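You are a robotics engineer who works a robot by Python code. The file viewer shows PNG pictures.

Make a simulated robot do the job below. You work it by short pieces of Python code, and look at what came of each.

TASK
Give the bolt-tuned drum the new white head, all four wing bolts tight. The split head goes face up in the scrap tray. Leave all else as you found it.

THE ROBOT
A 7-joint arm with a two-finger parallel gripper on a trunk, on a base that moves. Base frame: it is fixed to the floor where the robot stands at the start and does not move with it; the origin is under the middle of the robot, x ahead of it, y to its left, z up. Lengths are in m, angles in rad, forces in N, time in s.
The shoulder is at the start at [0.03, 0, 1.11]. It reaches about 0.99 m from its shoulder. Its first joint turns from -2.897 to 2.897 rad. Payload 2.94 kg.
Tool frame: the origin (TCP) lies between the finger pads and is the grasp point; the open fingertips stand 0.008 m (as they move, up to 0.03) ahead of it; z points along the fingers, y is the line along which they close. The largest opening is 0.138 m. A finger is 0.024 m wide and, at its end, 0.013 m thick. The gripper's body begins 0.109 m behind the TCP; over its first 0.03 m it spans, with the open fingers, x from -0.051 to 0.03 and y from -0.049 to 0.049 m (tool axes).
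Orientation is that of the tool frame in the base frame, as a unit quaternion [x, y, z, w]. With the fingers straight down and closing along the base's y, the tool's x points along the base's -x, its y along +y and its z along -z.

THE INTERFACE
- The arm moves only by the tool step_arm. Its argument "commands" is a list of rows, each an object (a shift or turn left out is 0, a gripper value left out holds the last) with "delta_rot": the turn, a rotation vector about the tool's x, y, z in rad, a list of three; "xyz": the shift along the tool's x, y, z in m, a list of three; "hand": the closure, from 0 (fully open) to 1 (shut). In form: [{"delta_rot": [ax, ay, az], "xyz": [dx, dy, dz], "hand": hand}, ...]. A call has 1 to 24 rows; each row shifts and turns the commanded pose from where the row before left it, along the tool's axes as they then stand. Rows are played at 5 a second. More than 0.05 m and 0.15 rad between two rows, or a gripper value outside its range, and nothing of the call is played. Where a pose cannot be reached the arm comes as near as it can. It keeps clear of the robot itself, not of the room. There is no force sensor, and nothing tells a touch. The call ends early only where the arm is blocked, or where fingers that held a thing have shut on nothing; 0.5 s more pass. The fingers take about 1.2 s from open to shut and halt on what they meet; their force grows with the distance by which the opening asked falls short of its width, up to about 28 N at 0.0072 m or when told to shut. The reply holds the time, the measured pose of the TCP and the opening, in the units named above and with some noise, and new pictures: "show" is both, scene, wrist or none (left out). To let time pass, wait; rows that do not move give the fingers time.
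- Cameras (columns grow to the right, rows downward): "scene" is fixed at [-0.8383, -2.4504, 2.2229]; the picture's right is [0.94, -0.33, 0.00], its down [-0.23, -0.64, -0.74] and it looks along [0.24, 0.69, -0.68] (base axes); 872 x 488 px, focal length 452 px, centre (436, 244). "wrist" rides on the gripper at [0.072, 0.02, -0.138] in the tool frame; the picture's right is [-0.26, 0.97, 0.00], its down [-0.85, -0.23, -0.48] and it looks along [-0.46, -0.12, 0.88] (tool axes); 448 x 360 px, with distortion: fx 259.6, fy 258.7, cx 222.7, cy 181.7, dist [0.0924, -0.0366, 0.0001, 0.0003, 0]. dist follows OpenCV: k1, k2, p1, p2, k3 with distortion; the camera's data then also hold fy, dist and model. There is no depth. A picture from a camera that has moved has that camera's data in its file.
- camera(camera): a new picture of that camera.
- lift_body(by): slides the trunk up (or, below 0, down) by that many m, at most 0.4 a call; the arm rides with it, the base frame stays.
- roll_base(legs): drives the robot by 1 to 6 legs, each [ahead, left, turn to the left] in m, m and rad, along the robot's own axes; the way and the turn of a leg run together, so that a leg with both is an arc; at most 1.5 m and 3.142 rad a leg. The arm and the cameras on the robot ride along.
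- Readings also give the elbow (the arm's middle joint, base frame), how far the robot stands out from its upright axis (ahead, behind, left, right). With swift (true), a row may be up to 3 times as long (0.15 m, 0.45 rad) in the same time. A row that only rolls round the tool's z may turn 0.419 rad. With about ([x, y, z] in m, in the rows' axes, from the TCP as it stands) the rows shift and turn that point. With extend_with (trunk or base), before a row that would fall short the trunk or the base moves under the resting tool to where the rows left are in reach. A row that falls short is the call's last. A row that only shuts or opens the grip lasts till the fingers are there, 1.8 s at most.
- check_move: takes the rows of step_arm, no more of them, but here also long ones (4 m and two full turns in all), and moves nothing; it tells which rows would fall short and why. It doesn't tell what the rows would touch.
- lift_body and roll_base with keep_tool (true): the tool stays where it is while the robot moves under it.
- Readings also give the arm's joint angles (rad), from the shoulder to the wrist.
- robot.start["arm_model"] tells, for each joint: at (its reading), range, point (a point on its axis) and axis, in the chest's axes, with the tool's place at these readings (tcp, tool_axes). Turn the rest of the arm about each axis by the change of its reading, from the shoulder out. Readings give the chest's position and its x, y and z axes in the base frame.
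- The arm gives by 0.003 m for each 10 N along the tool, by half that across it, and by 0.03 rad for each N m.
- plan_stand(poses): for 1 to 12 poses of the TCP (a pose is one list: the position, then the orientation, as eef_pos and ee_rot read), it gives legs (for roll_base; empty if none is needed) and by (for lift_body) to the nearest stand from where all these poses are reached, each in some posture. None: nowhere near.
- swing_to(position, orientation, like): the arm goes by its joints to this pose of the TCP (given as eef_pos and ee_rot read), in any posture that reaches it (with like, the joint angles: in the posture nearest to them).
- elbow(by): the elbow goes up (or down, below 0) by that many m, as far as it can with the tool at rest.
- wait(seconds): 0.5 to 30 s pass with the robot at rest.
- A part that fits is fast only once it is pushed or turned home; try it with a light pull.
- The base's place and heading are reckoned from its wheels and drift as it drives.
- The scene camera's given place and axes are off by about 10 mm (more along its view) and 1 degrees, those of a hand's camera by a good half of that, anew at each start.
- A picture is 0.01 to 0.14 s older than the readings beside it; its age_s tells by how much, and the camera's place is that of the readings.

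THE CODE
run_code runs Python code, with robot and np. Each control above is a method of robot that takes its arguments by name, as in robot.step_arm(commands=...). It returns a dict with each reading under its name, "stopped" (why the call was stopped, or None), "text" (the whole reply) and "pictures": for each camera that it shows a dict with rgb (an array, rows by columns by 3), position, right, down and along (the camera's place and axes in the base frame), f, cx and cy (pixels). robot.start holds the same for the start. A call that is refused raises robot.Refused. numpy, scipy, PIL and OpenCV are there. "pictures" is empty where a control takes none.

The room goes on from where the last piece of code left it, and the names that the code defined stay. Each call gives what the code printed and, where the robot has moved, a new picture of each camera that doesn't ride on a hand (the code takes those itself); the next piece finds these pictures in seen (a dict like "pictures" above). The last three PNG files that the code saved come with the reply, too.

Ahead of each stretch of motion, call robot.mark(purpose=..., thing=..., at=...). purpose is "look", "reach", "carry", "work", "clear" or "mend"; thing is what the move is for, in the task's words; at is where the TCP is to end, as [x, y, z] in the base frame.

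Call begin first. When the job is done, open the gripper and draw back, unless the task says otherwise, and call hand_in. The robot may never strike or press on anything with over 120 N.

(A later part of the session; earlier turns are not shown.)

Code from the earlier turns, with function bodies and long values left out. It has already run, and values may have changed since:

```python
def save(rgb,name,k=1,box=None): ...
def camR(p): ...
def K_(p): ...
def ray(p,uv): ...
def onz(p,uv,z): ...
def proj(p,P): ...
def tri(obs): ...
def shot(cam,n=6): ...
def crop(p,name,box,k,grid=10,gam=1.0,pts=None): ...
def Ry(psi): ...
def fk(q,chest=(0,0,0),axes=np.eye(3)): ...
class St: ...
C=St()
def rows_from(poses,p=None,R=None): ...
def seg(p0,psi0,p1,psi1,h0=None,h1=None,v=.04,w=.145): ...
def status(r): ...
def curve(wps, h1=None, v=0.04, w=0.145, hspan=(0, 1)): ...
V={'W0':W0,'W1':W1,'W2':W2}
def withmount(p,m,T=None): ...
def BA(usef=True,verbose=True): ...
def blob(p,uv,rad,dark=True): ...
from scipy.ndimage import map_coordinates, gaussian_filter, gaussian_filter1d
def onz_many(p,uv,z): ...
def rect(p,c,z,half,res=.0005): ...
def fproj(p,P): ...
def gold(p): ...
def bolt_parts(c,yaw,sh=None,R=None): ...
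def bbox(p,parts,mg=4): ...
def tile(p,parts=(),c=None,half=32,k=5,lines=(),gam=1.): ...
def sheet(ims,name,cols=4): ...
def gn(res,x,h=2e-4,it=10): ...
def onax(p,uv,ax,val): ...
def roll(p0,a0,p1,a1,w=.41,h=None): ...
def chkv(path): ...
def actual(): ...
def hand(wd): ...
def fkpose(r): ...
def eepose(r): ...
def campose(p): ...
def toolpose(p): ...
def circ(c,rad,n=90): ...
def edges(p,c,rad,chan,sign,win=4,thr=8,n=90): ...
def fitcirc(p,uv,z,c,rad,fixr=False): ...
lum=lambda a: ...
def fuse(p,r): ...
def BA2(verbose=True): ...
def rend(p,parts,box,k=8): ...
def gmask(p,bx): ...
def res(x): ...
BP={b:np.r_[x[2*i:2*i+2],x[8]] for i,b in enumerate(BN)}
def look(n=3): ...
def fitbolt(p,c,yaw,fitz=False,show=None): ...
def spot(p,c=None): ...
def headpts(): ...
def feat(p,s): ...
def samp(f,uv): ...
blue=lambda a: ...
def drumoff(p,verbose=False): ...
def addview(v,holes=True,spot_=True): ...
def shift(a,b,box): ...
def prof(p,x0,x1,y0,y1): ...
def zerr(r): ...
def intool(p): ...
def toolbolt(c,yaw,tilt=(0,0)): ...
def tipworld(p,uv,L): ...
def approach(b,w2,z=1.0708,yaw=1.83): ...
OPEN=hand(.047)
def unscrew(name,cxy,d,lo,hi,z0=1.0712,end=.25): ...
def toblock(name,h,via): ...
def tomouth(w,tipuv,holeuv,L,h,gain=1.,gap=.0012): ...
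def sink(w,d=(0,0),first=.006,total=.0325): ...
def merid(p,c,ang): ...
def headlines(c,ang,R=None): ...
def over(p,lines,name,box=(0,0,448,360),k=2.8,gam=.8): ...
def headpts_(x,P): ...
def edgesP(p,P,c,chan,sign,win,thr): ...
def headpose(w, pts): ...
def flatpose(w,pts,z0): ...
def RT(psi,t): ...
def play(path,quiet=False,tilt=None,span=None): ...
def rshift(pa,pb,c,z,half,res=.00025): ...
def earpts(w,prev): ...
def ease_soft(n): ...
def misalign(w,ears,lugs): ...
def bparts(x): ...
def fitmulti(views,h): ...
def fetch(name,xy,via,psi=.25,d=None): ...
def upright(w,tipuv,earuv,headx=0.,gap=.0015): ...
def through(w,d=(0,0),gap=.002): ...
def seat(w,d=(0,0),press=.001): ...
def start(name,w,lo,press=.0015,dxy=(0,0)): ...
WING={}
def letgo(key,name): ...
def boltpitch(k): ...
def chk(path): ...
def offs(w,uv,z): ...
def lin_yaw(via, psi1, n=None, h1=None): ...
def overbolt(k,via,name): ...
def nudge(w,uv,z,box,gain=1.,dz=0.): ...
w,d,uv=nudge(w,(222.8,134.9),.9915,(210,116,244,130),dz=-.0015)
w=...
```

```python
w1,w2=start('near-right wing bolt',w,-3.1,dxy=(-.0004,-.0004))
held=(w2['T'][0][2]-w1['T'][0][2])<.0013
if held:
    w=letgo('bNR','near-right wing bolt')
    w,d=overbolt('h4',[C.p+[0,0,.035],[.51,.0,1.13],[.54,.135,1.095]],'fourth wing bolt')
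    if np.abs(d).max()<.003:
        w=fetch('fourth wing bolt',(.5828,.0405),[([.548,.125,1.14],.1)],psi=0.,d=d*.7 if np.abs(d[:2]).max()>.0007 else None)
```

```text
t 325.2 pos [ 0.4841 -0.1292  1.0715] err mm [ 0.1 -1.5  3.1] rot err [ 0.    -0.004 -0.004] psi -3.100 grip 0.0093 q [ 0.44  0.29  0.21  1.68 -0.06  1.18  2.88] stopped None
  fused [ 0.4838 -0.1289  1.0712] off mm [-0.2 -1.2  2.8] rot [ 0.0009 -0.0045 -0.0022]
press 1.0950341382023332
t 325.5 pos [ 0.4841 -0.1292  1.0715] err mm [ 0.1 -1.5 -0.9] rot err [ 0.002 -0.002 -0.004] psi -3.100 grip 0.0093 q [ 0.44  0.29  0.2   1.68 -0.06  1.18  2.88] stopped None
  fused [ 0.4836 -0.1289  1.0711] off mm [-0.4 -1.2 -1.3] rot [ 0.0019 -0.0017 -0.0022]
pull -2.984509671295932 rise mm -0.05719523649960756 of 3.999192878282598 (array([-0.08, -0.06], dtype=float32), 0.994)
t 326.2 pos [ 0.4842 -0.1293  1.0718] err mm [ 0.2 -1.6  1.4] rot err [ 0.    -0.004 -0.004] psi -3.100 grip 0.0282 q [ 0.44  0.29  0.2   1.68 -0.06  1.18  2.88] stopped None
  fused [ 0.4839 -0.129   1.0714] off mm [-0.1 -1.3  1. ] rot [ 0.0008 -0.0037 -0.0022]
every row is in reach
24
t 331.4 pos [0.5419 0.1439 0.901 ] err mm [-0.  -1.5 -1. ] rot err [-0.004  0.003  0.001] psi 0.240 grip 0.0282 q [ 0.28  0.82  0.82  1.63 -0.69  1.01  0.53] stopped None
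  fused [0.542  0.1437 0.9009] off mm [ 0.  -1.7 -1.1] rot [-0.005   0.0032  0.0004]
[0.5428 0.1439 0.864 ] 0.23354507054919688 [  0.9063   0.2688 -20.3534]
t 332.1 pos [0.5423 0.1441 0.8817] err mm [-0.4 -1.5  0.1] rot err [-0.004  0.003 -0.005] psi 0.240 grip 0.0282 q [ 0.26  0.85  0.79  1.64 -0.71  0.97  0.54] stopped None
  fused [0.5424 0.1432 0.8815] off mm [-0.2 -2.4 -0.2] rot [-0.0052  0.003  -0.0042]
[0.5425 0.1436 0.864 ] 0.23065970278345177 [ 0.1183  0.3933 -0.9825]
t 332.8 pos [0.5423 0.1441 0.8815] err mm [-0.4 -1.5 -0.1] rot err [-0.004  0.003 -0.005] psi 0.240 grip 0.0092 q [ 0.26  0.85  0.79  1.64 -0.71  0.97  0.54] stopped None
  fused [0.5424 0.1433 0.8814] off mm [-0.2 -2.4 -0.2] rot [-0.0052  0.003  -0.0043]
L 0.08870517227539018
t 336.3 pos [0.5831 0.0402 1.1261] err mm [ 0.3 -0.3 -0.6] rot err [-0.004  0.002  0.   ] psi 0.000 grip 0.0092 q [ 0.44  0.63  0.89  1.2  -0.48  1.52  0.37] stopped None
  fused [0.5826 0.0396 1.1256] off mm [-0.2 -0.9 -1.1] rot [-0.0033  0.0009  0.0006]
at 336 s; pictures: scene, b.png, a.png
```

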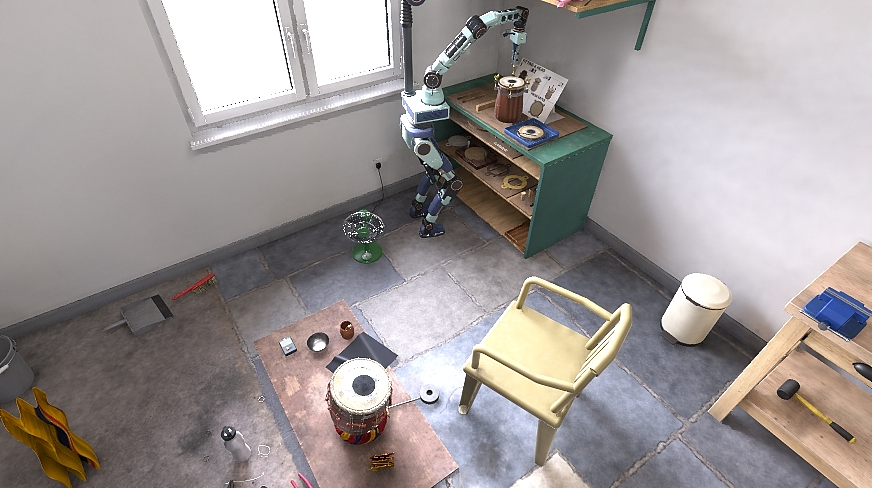

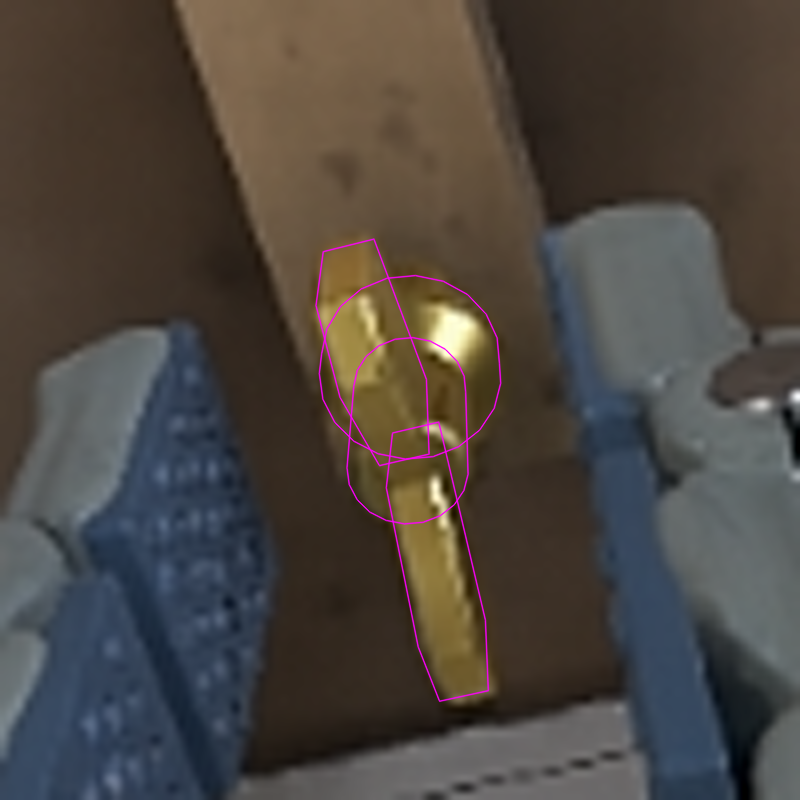

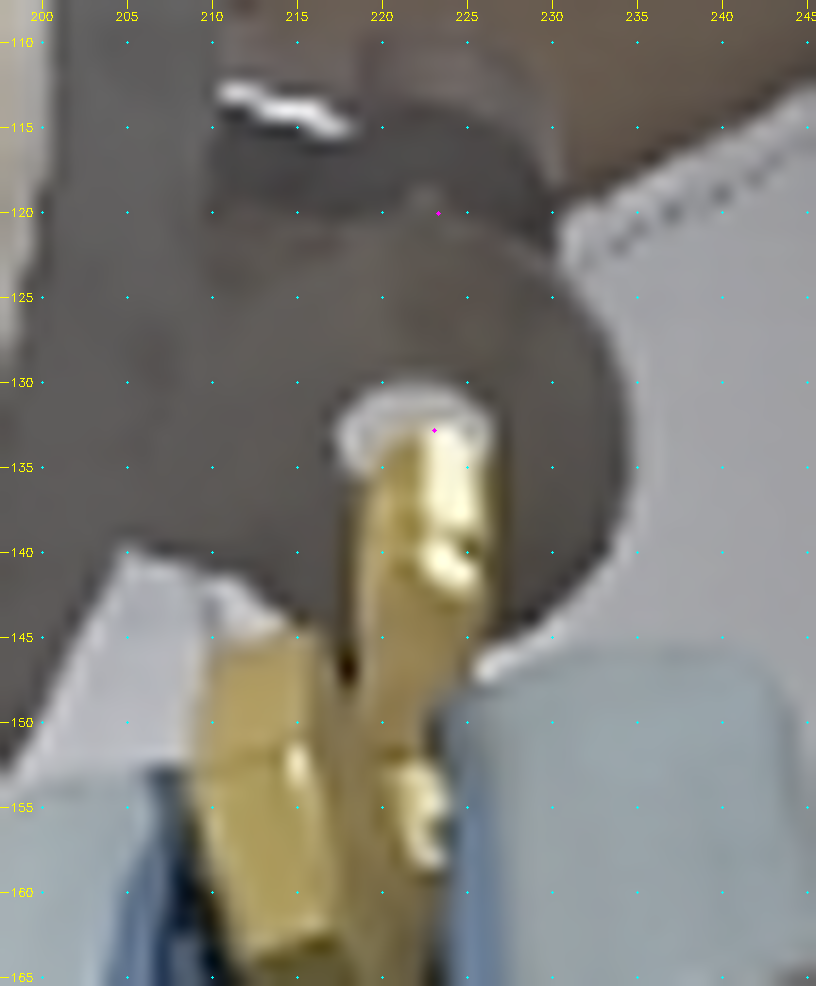

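```python
w_prev=w
w=upright(w,(222.4,135.8),(222,134.3),headx=-.0003)
```

```text
tip [-0.7966  0.5201 88.7052] tilt [0.0087 0.007 ] d [ 0.565  -0.5622 -5.9274]
t 337.0 pos [0.5844 0.0401 1.124 ] err mm [ 0.4 -0.6  1.7] rot err [-0.001 -0.003  0.   ] psi 0.000 grip 0.0092 q [ 0.43  0.64  0.88  1.2  -0.49  1.52  0.38] stopped None
  fused [0.5835 0.0389 1.1231] off mm [-0.5 -1.8  0.9] rot [-0.0015 -0.0032 -0.0001]
at 337 s; pictures: scene, a.png
```

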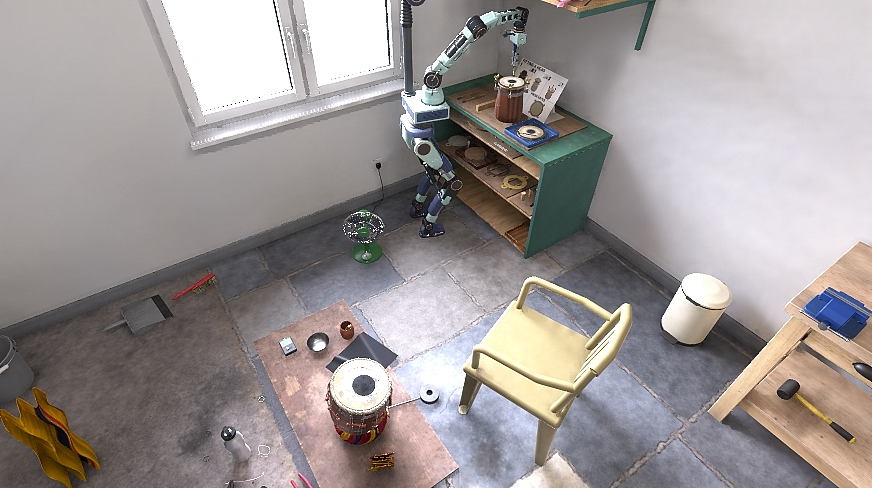

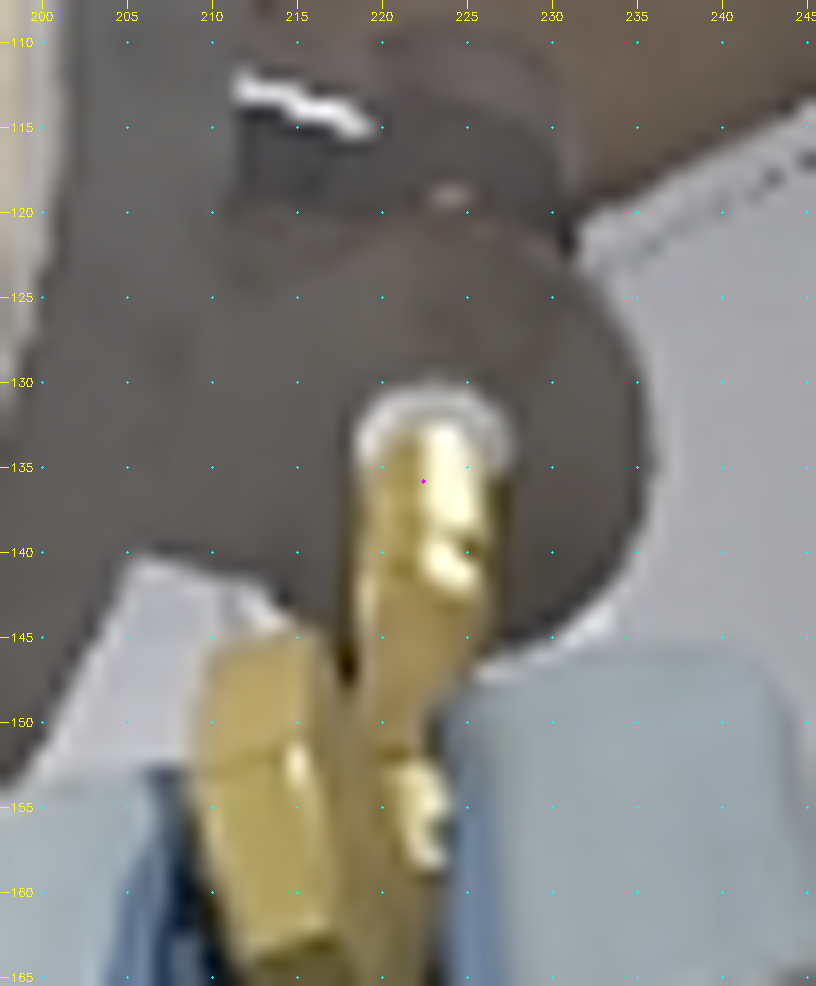

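```python
w=through(w,offs(w,(223.1,134.3),1.031),gap=.0025)
```

```text
offset mm [-0.0143  0.581  -3.435 ]
t 338.0 pos [0.5841 0.0417 1.1163] err mm [0.1 0.4 1. ] rot err [-0.001 -0.003  0.   ] psi 0.000 grip 0.0092 q [ 0.44  0.65  0.91  1.22 -0.51  1.5   0.39] stopped None
  fused [0.5838 0.0407 1.116 ] off mm [-0.2 -0.6  0.7] rot [-0.0016 -0.004   0.0006]
-0.41321613412059754 (array([ 0.02, -0.03], dtype=float32), 0.999)
t 339.2 pos [0.5855 0.0406 1.082 ] err mm [ 1.5 -0.7  0.2] rot err [-0.001 -0.003  0.   ] psi 0.000 grip 0.0092 q [ 0.45  0.67  0.89  1.29 -0.52  1.42  0.41] stopped None
  fused [0.5845 0.0404 1.0814] off mm [ 0.5 -0.9 -0.5] rot [-0.0012 -0.0032  0.0007]
at 339 s; pictures: scene, a.png
```

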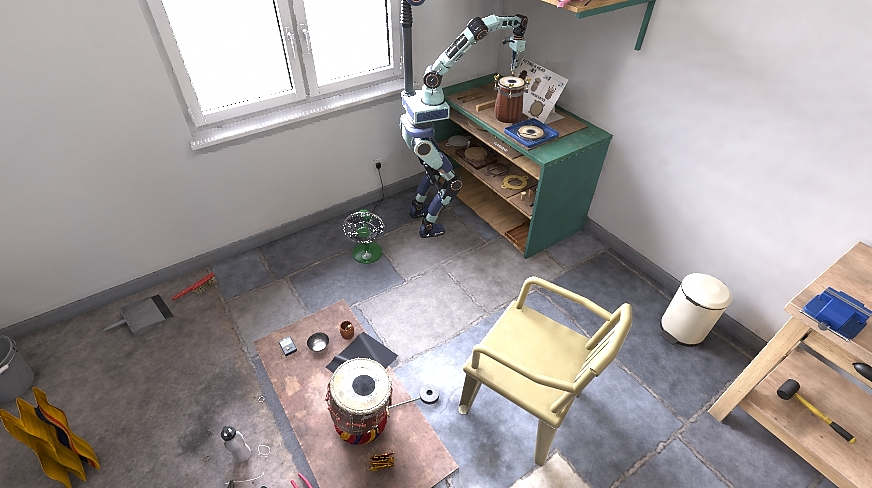

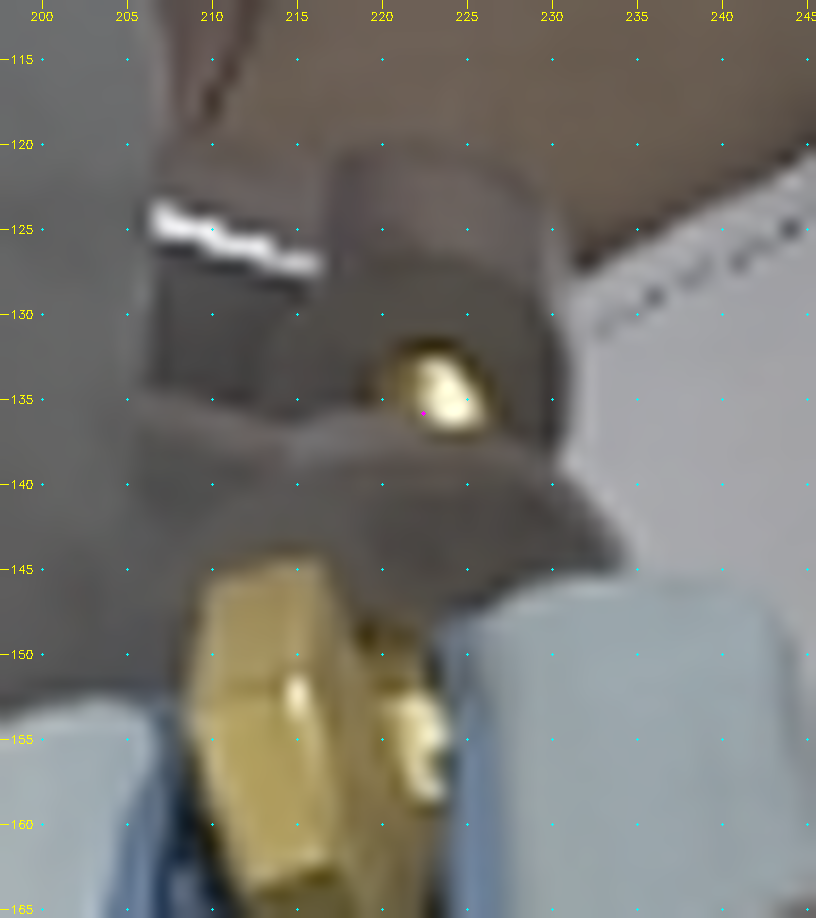

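```python
z0=(w['T'][0][2]-C.p[2])*1000
w=seat(w,offs(w,(222.2,135.1),.9915))
if zerr(C.r)-z0<2.2:
    w1,w2=start('far-left wing bolt',w,-2.85)
```

```text
offset mm [-0.2658 -0.1236 -1.1574]
t 340.4 pos [0.5841 0.0414 1.0748] err mm [0.4 0.2 1.2] rot err [-0.001 -0.003  0.   ] psi 0.000 grip 0.0092 q [ 0.45  0.67  0.88  1.31 -0.52  1.4   0.41] stopped None
  fused [0.5838 0.0405 1.0741] off mm [ 0.1 -0.6  0.5] rot [-0.0017 -0.003   0.0009]
press 0.6675425740942931 above thread start mm -0.005049657946454289 (array([0.06, 0.06], dtype=float32), 0.993)
t 343.0 pos [0.5841 0.0397 1.0736] err mm [ 0.5 -1.3  2. ] rot err [-0.005 -0.007  0.002] psi -2.850 grip 0.0092 q [ 0.09  0.53  0.26  1.33 -0.14  1.3   3.01] stopped None
  fused [0.5836 0.0399 1.0724] off mm [ 0.  -1.1  0.8] rot [-0.0044 -0.0058  0.0022]
press -0.013799526485724911
t 343.3 pos [0.5842 0.0397 1.0736] err mm [ 0.6 -1.3 -2. ] rot err [-0.004 -0.003  0.004] psi -2.850 grip 0.0092 q [ 0.09  0.53  0.26  1.33 -0.14  1.3   3.01] stopped None
  fused [0.5842 0.0402 1.0736] off mm [ 0.6 -0.8 -2. ] rot [-0.0029 -0.0026  0.0034]
pull -2.565870575011564 rise mm 1.1569693289987804 of 3.998919649310706 (array([ 0.12, -0.22], dtype=float32), 0.985)
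at 343 s; pictures: scene, a.png
```

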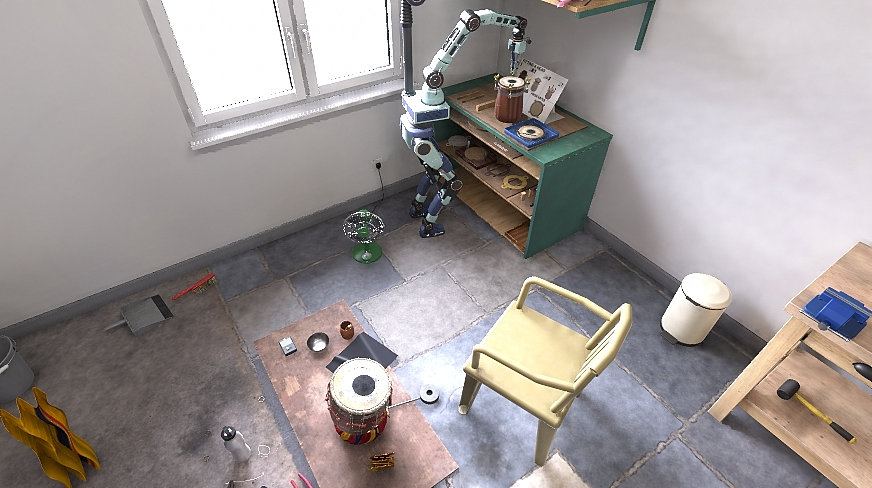

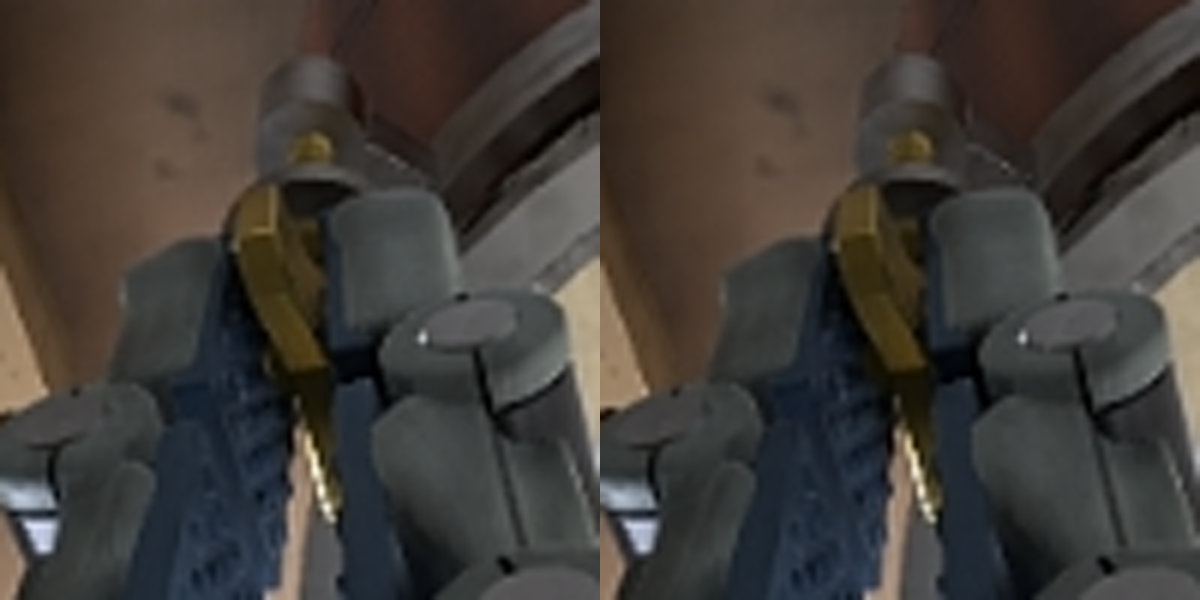

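```python
w=look(8); crop(w,'b.png',(0,0,448,360),2.8,grid=20,gam=.8); print(drumoff(w))
def boltheight(p,key,yaw,z0=.003):
    o=drumoff(p); off=np.r_[o[0][:2]/1000,0] if len(o) else np.zeros(3)
    c=BP[key]+off; bx=bbox(p,bolt_parts(c+[0,0,z0],yaw),8); g=gmask(p,bx)
    v=c-p['position']; s=np.array([-v[1],v[0],0]); s/=np.linalg.norm(s)
    f=lambda x:(gaussian_filter(rend(p,bolt_parts(c+s*x[0]+[0,0,x[1]],x[2]*50),bx),.7)-g).ravel()
    x,cs=gn(f,[0,z0,yaw/50],it=20); print(key,'side mm %.1f height mm %.1f yaw %.2f'%(x[0]*1000,x[1]*1000,x[2]*50))
    return tile(p,bolt_parts(c+s*x[0]+[0,0,x[1]],x[2]*50),half=40,k=6)
ims=[]
for p,key in ((w,'bNL'),(V['gobFR'],'bNL'),(V['gobNR'],'bNL'),(w,'bNR'),(w,'bFR')):
    u,v=fproj(p,BP[key])[0]; print(key,u,v)
    if 10<u<440 and 10<v<350: ims.append(boltheight(p,key,WING[key]))
sheet(ims,'a.png',3)
```

```text
fused [0.5842 0.0402 1.0736] off mm [ 0.6 -0.8 -2. ] rot [-0.0029 -0.0026  0.0034]
[array([ -0.8,  -1. , 209. ]), array([ -0.6,  -1.2, 117. ])]
bNL 255.76708303060514 309.945603856149
bNL side mm -0.1 height mm 3.5 yaw -2.89
bNL 146.45847013481506 346.422725377691
bNL side mm 6.5 height mm 4.3 yaw -3.44
bNL 47.84916614541504 250.16084867017798
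bNL side mm -0.7 height mm 1.3 yaw -2.87
bNR 429.07676326573386 288.6552719061721
bNR side mm 0.8 height mm 3.1 yaw -3.10
bFR 464.22775982451645 122.32781628795551
at 343 s; pictures: b.png, a.png
```

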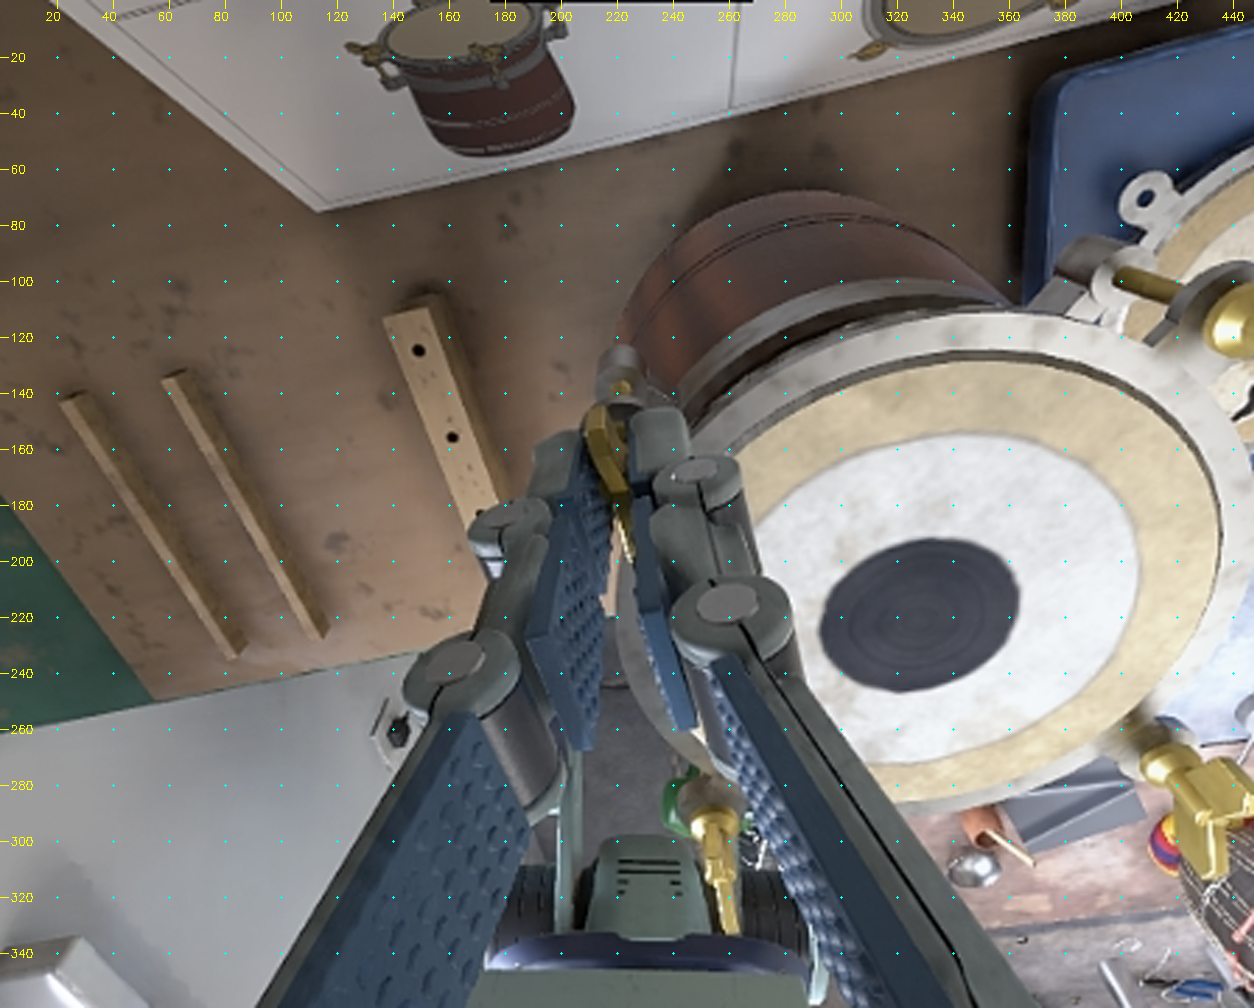

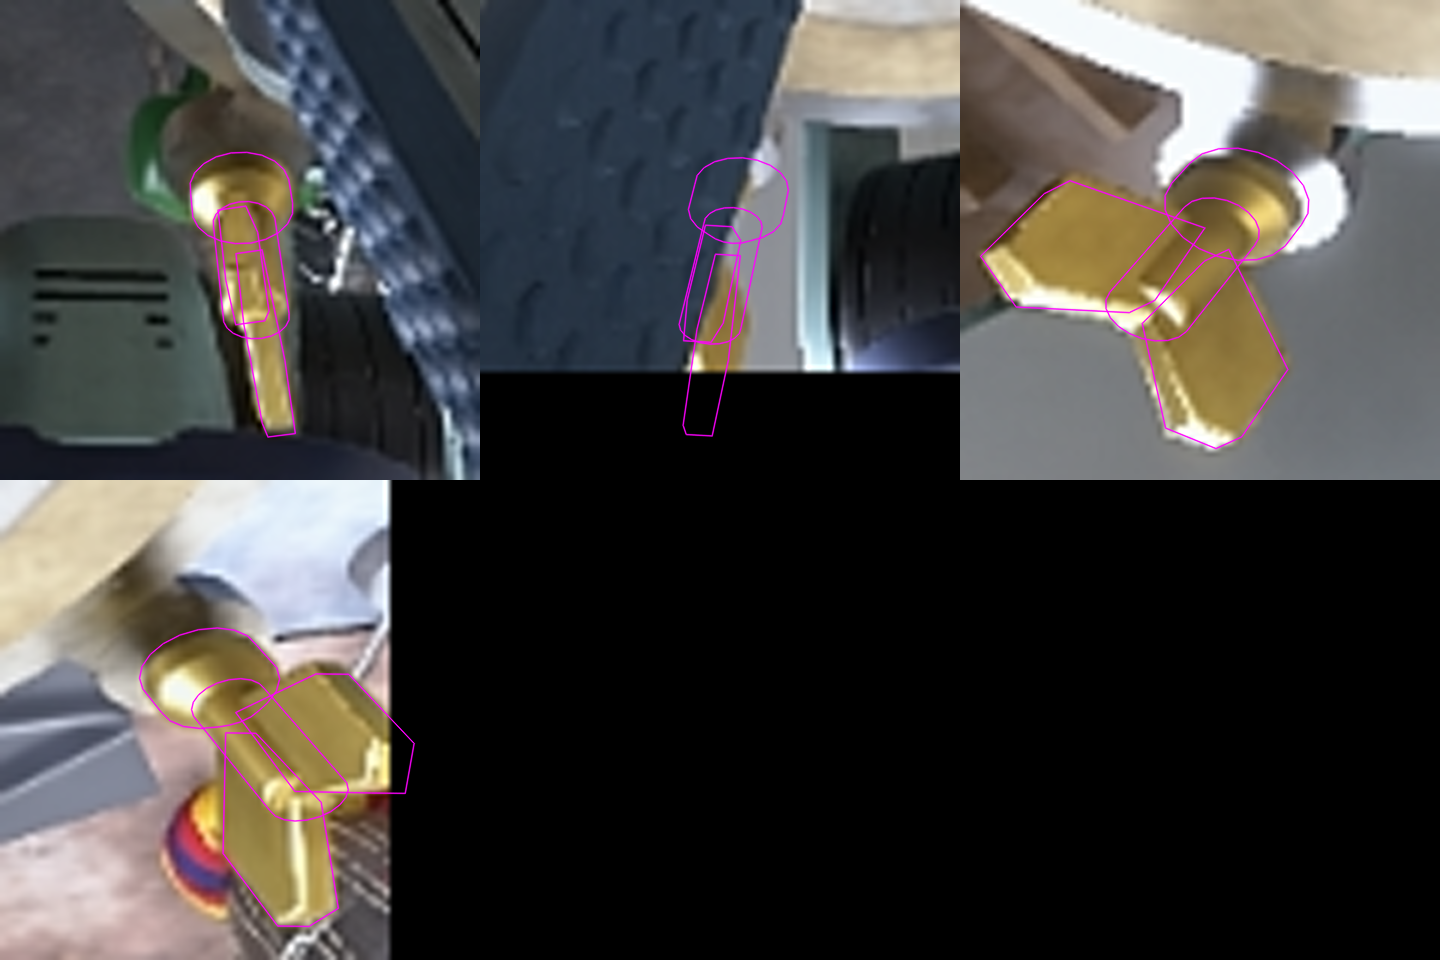

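```python
def yawerr(r):
    return float(np.mean([(T[1]*C.R.inv()).as_rotvec()[2] for T in (fkpose(r),eepose(r))]))
def tightq(r): return bool(r['stopped']) or r['grip_width']>.0106 or yawerr(r)>.012
def regrip(p,hi):
    return play([(p,C.psi,None),(p,C.psi,OPEN)]+roll(p,C.psi,p,hi)+[(p,hi,None),(p,hi,1.)],quiet=True)
def turnto(a):
    r=play(roll(C.p,C.psi,C.p+[0,0,.001*(a-C.psi)/6.283],a)); print('   yawerr %.4f zerr %.1f'%(yawerr(r),zerr(r))); return r
robot.mark(purpose='work',thing='far-left wing bolt',at=[.5832,.0408,1.069])
cxy=np.array([.5834,.0410]); hi,lo=3.35,-2.85; TIL=[]
for k in range(3):
    r=regrip(np.r_[cxy,1.0722-.001*k],hi)
    for a in ([lo] if k<2 else [.25,lo]):
        r=turnto(a); w=look(3); TIL.append(tile(w,c=w['T'][0]-[0,0,.03],half=45,k=4))
        if tightq(r): break
    if tightq(r): break
sheet(TIL,'a.png',4)
```

```text
t 352.8 pos [0.5827 0.0404 1.0718] err mm [-0.7 -0.6  0.6] rot err [-0.001 -0.004  0.004] psi -2.850 grip 0.0095 q [ 0.09  0.53  0.24  1.33 -0.13  1.3   3.01] stopped None
   yawerr 0.0028 zerr 0.2
  fused [0.5829 0.041  1.0716] off mm [-0.5 -0.   0.4] rot [-0.0007 -0.0035  0.0031]
t 362.6 pos [0.5837 0.041  1.0692] err mm [ 0.3  0.  -1. ] rot err [-0.004 -0.001 -0.   ] psi -2.850 grip 0.0095 q [ 0.06  0.53  0.21  1.33 -0.11  1.3   3.  ] stopped None
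   yawerr 0.0007 zerr -0.3
  fused [0.5835 0.0415 1.0702] off mm [0.1 0.5 0. ] rot [-0.0037 -0.002   0.001 ]
t 370.7 pos [0.5847 0.0399 1.0698] err mm [ 1.3 -1.1  0.1] rot err [-0.004 -0.     0.001] psi 0.250 grip 0.0095 q [ 0.45  0.66  0.86  1.32 -0.5   1.38  0.15] stopped None
   yawerr 0.0005 zerr 0.1
  fused [0.584  0.04   1.0699] off mm [ 0.6 -1.   0.2] rot [-0.0042  0.0009  0.0007]
t 373.0 pos [0.585  0.0399 1.0693] err mm [ 1.6 -1.1  0.1] rot err [0.    0.    0.002] psi -2.850 grip 0.0095 q [ 0.08  0.53  0.24  1.33 -0.12  1.3   3.  ] stopped None
   yawerr 0.0015 zerr 0.2
  fused [0.5847 0.0404 1.0695] off mm [ 1.3 -0.6  0.3] rot [0.0006 0.0003 0.0018]
at 373 s; pictures: scene, a.png
```

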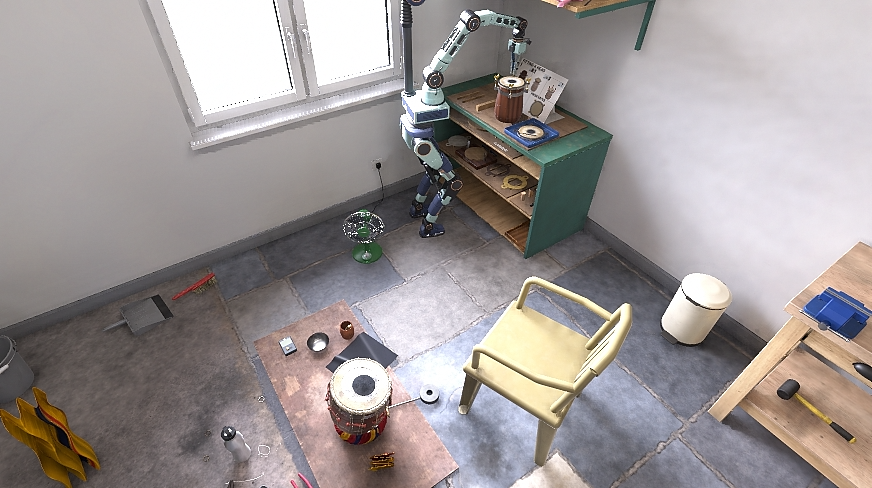

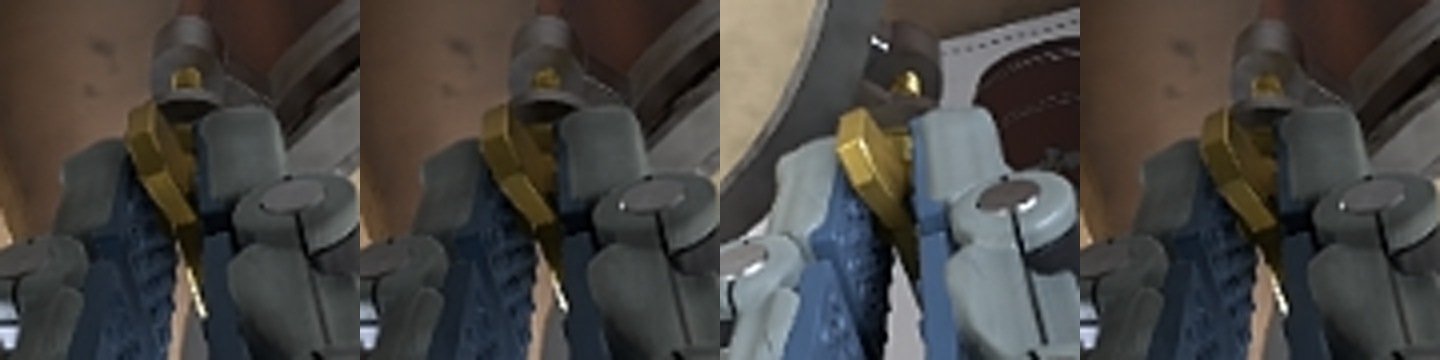

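```python
TIL=[]
r=regrip(np.r_[cxy,1.0692],hi)
for a in (2.2,1.4,.7,.1,-.4,-1.0,-1.6,-2.2,-2.85):
    r=turnto(a); w=look(3); TIL.append(tile(w,c=w['T'][0]-[0,0,.03],half=45,k=4))
    if tightq(r): break
sheet(TIL,'a.png',4); print(drumoff(w))
```

```text
t 380.2 pos [0.5843 0.0402 1.0678] err mm [ 0.9 -0.8 -1.2] rot err [ 0.002 -0.001 -0.003] psi 2.200 grip 0.0095 q [ 0.6   0.83  1.23  1.33 -0.78  1.49 -1.63] stopped None
   yawerr -0.0027 zerr -0.7
  fused [0.584  0.0403 1.0687] off mm [ 0.6 -0.7 -0.4] rot [ 0.0011 -0.0012 -0.0024]
t 381.1 pos [0.5845 0.0402 1.0677] err mm [ 1.1 -0.8 -1.2] rot err [ 0.     0.    -0.001] psi 1.400 grip 0.0095 q [ 0.55  0.75  1.08  1.33 -0.65  1.43 -0.9 ] stopped None
   yawerr -0.0007 zerr -0.2
  fused [0.5842 0.0403 1.0684] off mm [ 0.8 -0.7 -0.5] rot [-0.0003 -0.0005 -0.0004]
t 381.9 pos [0.5846 0.0402 1.0676] err mm [ 1.2 -0.8 -1.2] rot err [ 0.     0.    -0.007] psi 0.700 grip 0.0095 q [ 0.48  0.69  0.93  1.33 -0.55  1.39 -0.26] stopped None
   yawerr -0.0063 zerr -0.5
  fused [0.5847 0.0401 1.0684] off mm [ 1.3 -0.9 -0.4] rot [-0.0005 -0.     -0.0058]
t 382.7 pos [0.5846 0.0401 1.0675] err mm [ 1.2 -0.9 -1.2] rot err [0.    0.    0.002] psi 0.100 grip 0.0095 q [ 0.43  0.65  0.82  1.33 -0.47  1.36  0.28] stopped None
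   yawerr 0.0031 zerr -0.4
  fused [0.5843 0.0401 1.0684] off mm [ 0.9 -0.9 -0.3] rot [-0.0008  0.0004  0.0038]
t 383.5 pos [0.5842 0.0407 1.0687] err mm [ 0.8 -0.3  0.1] rot err [-0.005 -0.003  0.022] psi -0.400 grip 0.0123 q [ 0.38  0.62  0.73  1.33 -0.41  1.34  0.73] stopped None
   yawerr 0.0219 zerr -0.4
  fused [0.584  0.0408 1.0684] off mm [ 0.6 -0.2 -0.2] rot [-0.0047 -0.0038  0.0223]
[array([ -0.2,   0.2, 169. ]), array([ -0.5,  -0.1, 130. ])]
at 383 s; pictures: scene, a.png
```

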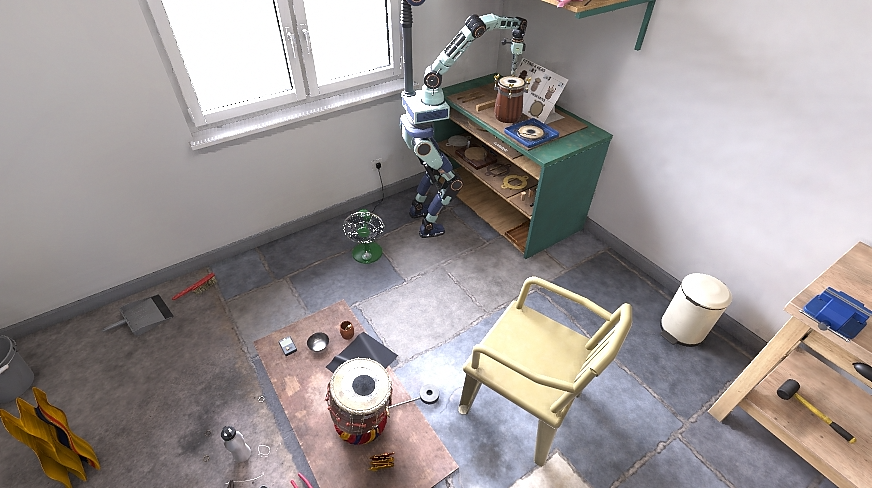

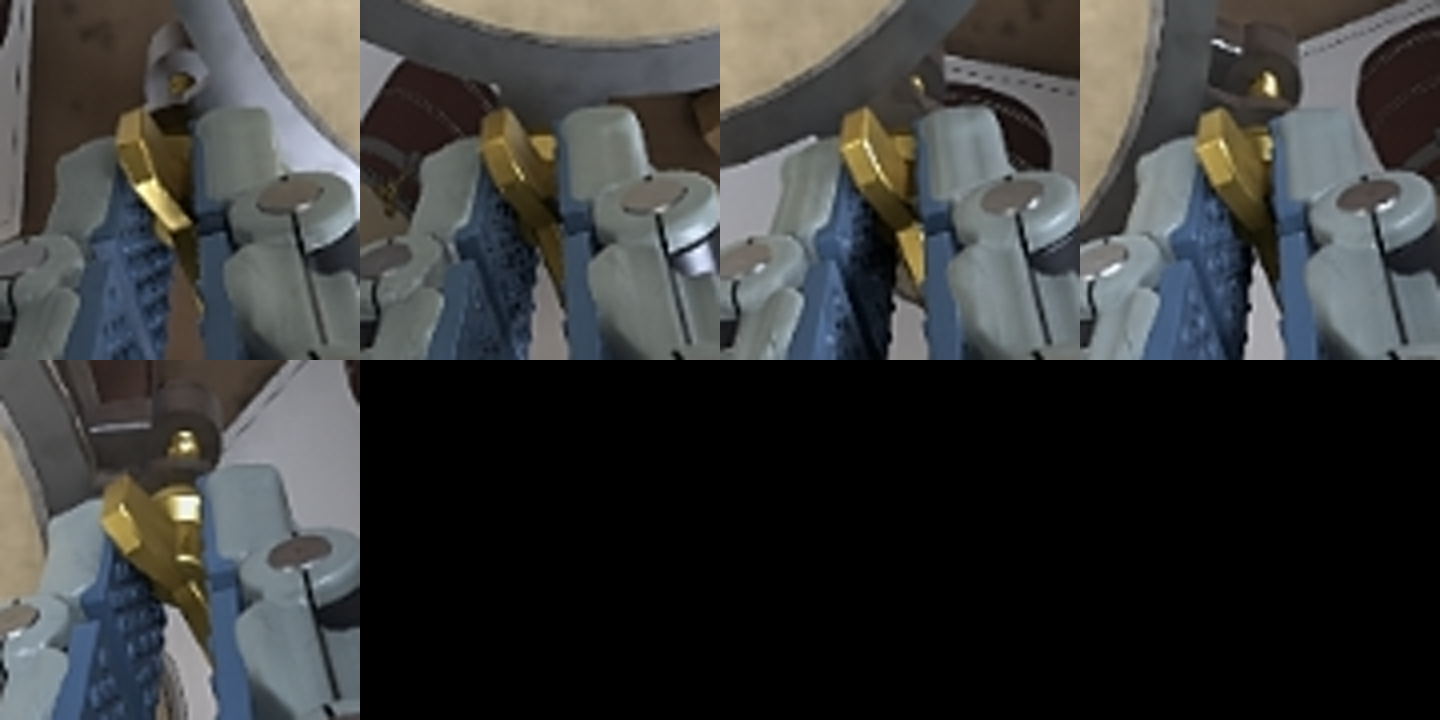

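```python
w_prev=w
r=turnto(-.5); w=look(4)
for p in (w_prev,w):
    print(fitbolt(p,p['T'][0]*[1,1,0]+[0,0,1.0527],0.)[1])
sheet([tile(p,bolt_parts(p['T'][0]*[1,1,0]+[0,0,1.0527],0.),half=40,k=7) for p in (w_prev,w)],'a.png',2); print(drumoff(w))
```

```text
t 384.0 pos [0.5857 0.0393 1.0691] err mm [ 2.3 -1.7  0.5] rot err [-0.002 -0.001  0.022] psi -0.500 grip 0.0143 q [ 0.37  0.61  0.7   1.33 -0.4   1.34  0.81] stopped None
   yawerr 0.0231 zerr -0.1
  fused [0.5853 0.0389 1.0685] off mm [ 1.9 -2.1 -0.1] rot [-0.0035 -0.0024  0.0237]
-0.18067054060507412
-0.1829055578845597
[array([ -0.8,  -0.2, 165. ]), array([ -1.2,  -0.6, 117. ])]
at 384 s; pictures: scene, a.png
```

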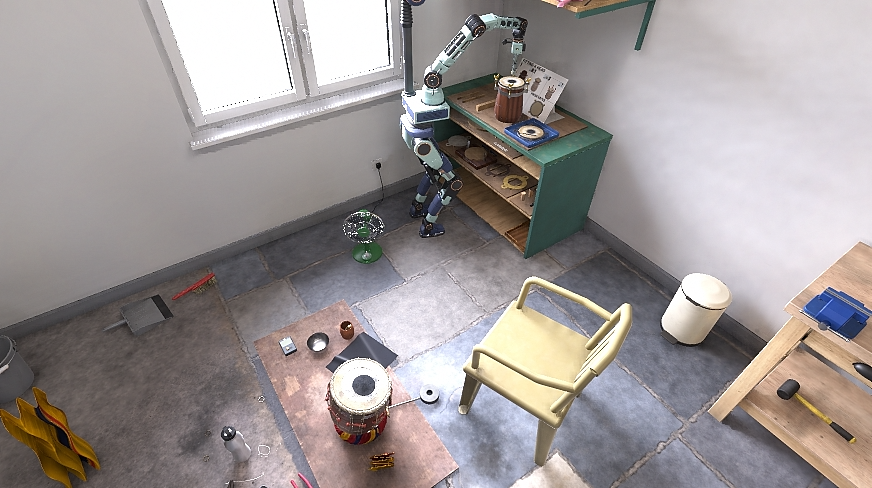

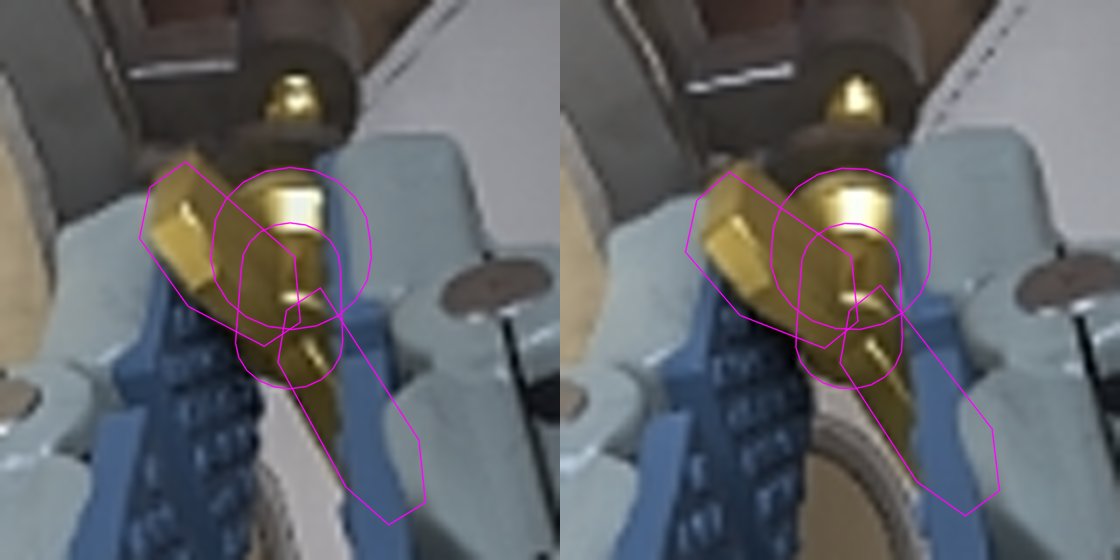

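```python
def crossto(prevname,name,key,cxy,hi,wing,z=1.072):
    robot.mark(purpose='clear',thing=prevname,at=list(C.p+[0,0,.035]))
    r=play([(C.p,C.psi,OPEN)],quiet=True)
    w=look(6); V['done'+prevname]=w
    robot.mark(purpose='reach',thing=name,at=[cxy[0],cxy[1],z])
    p=np.r_[cxy,z]; a0=C.psi
    pa=curve([(C.p+[0,0,.028],a0+.3),((C.p+p)/2+[0,0,.042],a0+.85),(p+[0,0,.028],a0+1.4),(p,a0+1.7)],v=.03,w=.149)
    pa+=roll(p,pa[-1][1],p,hi)
    chk(pa); print(len(pa)); r=play(pa)
    w=look(4); c,yw,cs=fitbolt(w,np.r_[w['T'][0][:2],1.056],wing,show='b.png'); d=c-w['T'][0]; print(c,yw,'rel mm',d*1000,drumoff(w))
    return w,d
w,d=crossto('far-left wing bolt','near-right wing bolt','bNR',np.array([.4843,-.1277]),3.05,-3.10,z=1.0715)
```

```text
fused [0.5843 0.041  1.0672] off mm [ 0.9 -0.  -1.4] rot [-0.0047 -0.0033 -0.002 ]
every row is in reach
20
t 390.0 pos [ 0.4843 -0.1281  1.0718] err mm [ 0.  -0.4  0.3] rot err [-0.002 -0.004  0.002] psi 3.050 grip 0.0466 q [ 1.24  0.8   1.52  1.68 -0.81  1.45 -2.68] stopped None
  fused [ 0.4839 -0.1281  1.0712] off mm [-0.4 -0.4 -0.3] rot [-0.0004 -0.0048  0.0018]
[ 0.4803 -0.126   1.056 ] -3.137042465838945 rel mm [ -3.6158   2.1407 -15.2401] [array([ -1.5,  -1.7, 203. ]), array([-1.7, -1.4, 86. ])]
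at 390 s; pictures: scene, b.png
```

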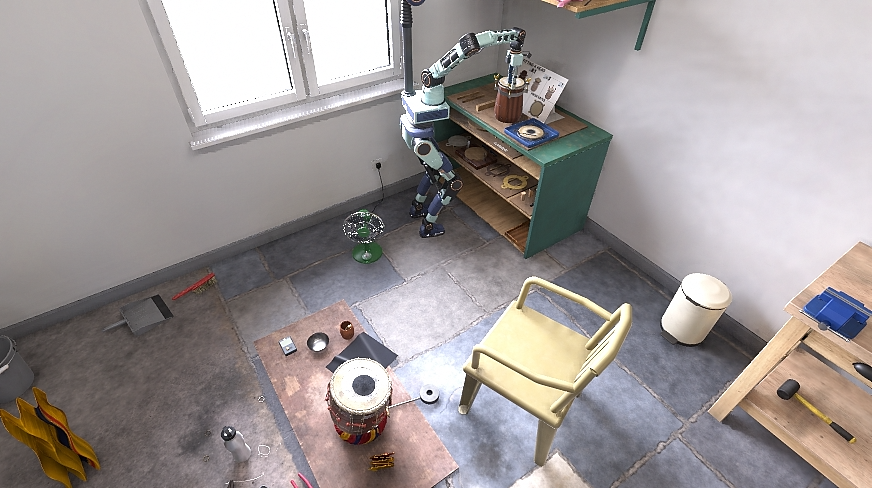

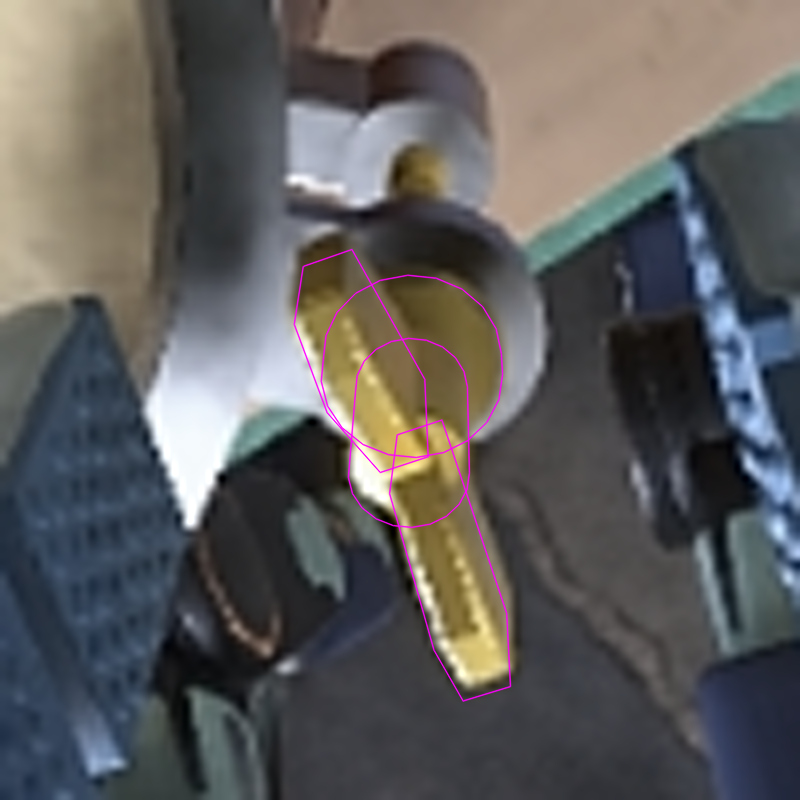

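```python
def relfit(w,wing,z=1.056):
    c,yw,cs=fitbolt(w,np.r_[w['T'][0][:2],z],wing,show='b.png'); d=c-w['T'][0]
    d=d+w['T'][1].apply([.0009,.0002,0])   # the shaded near wing biases the fit away from the camera
    print('rel mm',d*1000,'yaw',yw); return d
r=play([(C.p+[-.0026,.0019,.0008],C.psi,hand(.03))])
w=look(4); d=relfit(w,-3.13)
```

```text
t 390.6 pos [ 0.4813 -0.1263  1.0714] err mm [-0.4 -0.5 -0.9] rot err [-0.002 -0.004  0.002] psi 3.050 grip 0.03 q [ 1.24  0.79  1.52  1.69 -0.8   1.45 -2.67] stopped None
  fused [ 0.4812 -0.1262  1.0717] off mm [-0.5 -0.4 -0.6] rot [-0.0007 -0.0042  0.0024]
rel mm [ -0.3126  -0.5482 -15.7458] yaw -3.140625272809579
at 391 s; pictures: scene, b.png
```

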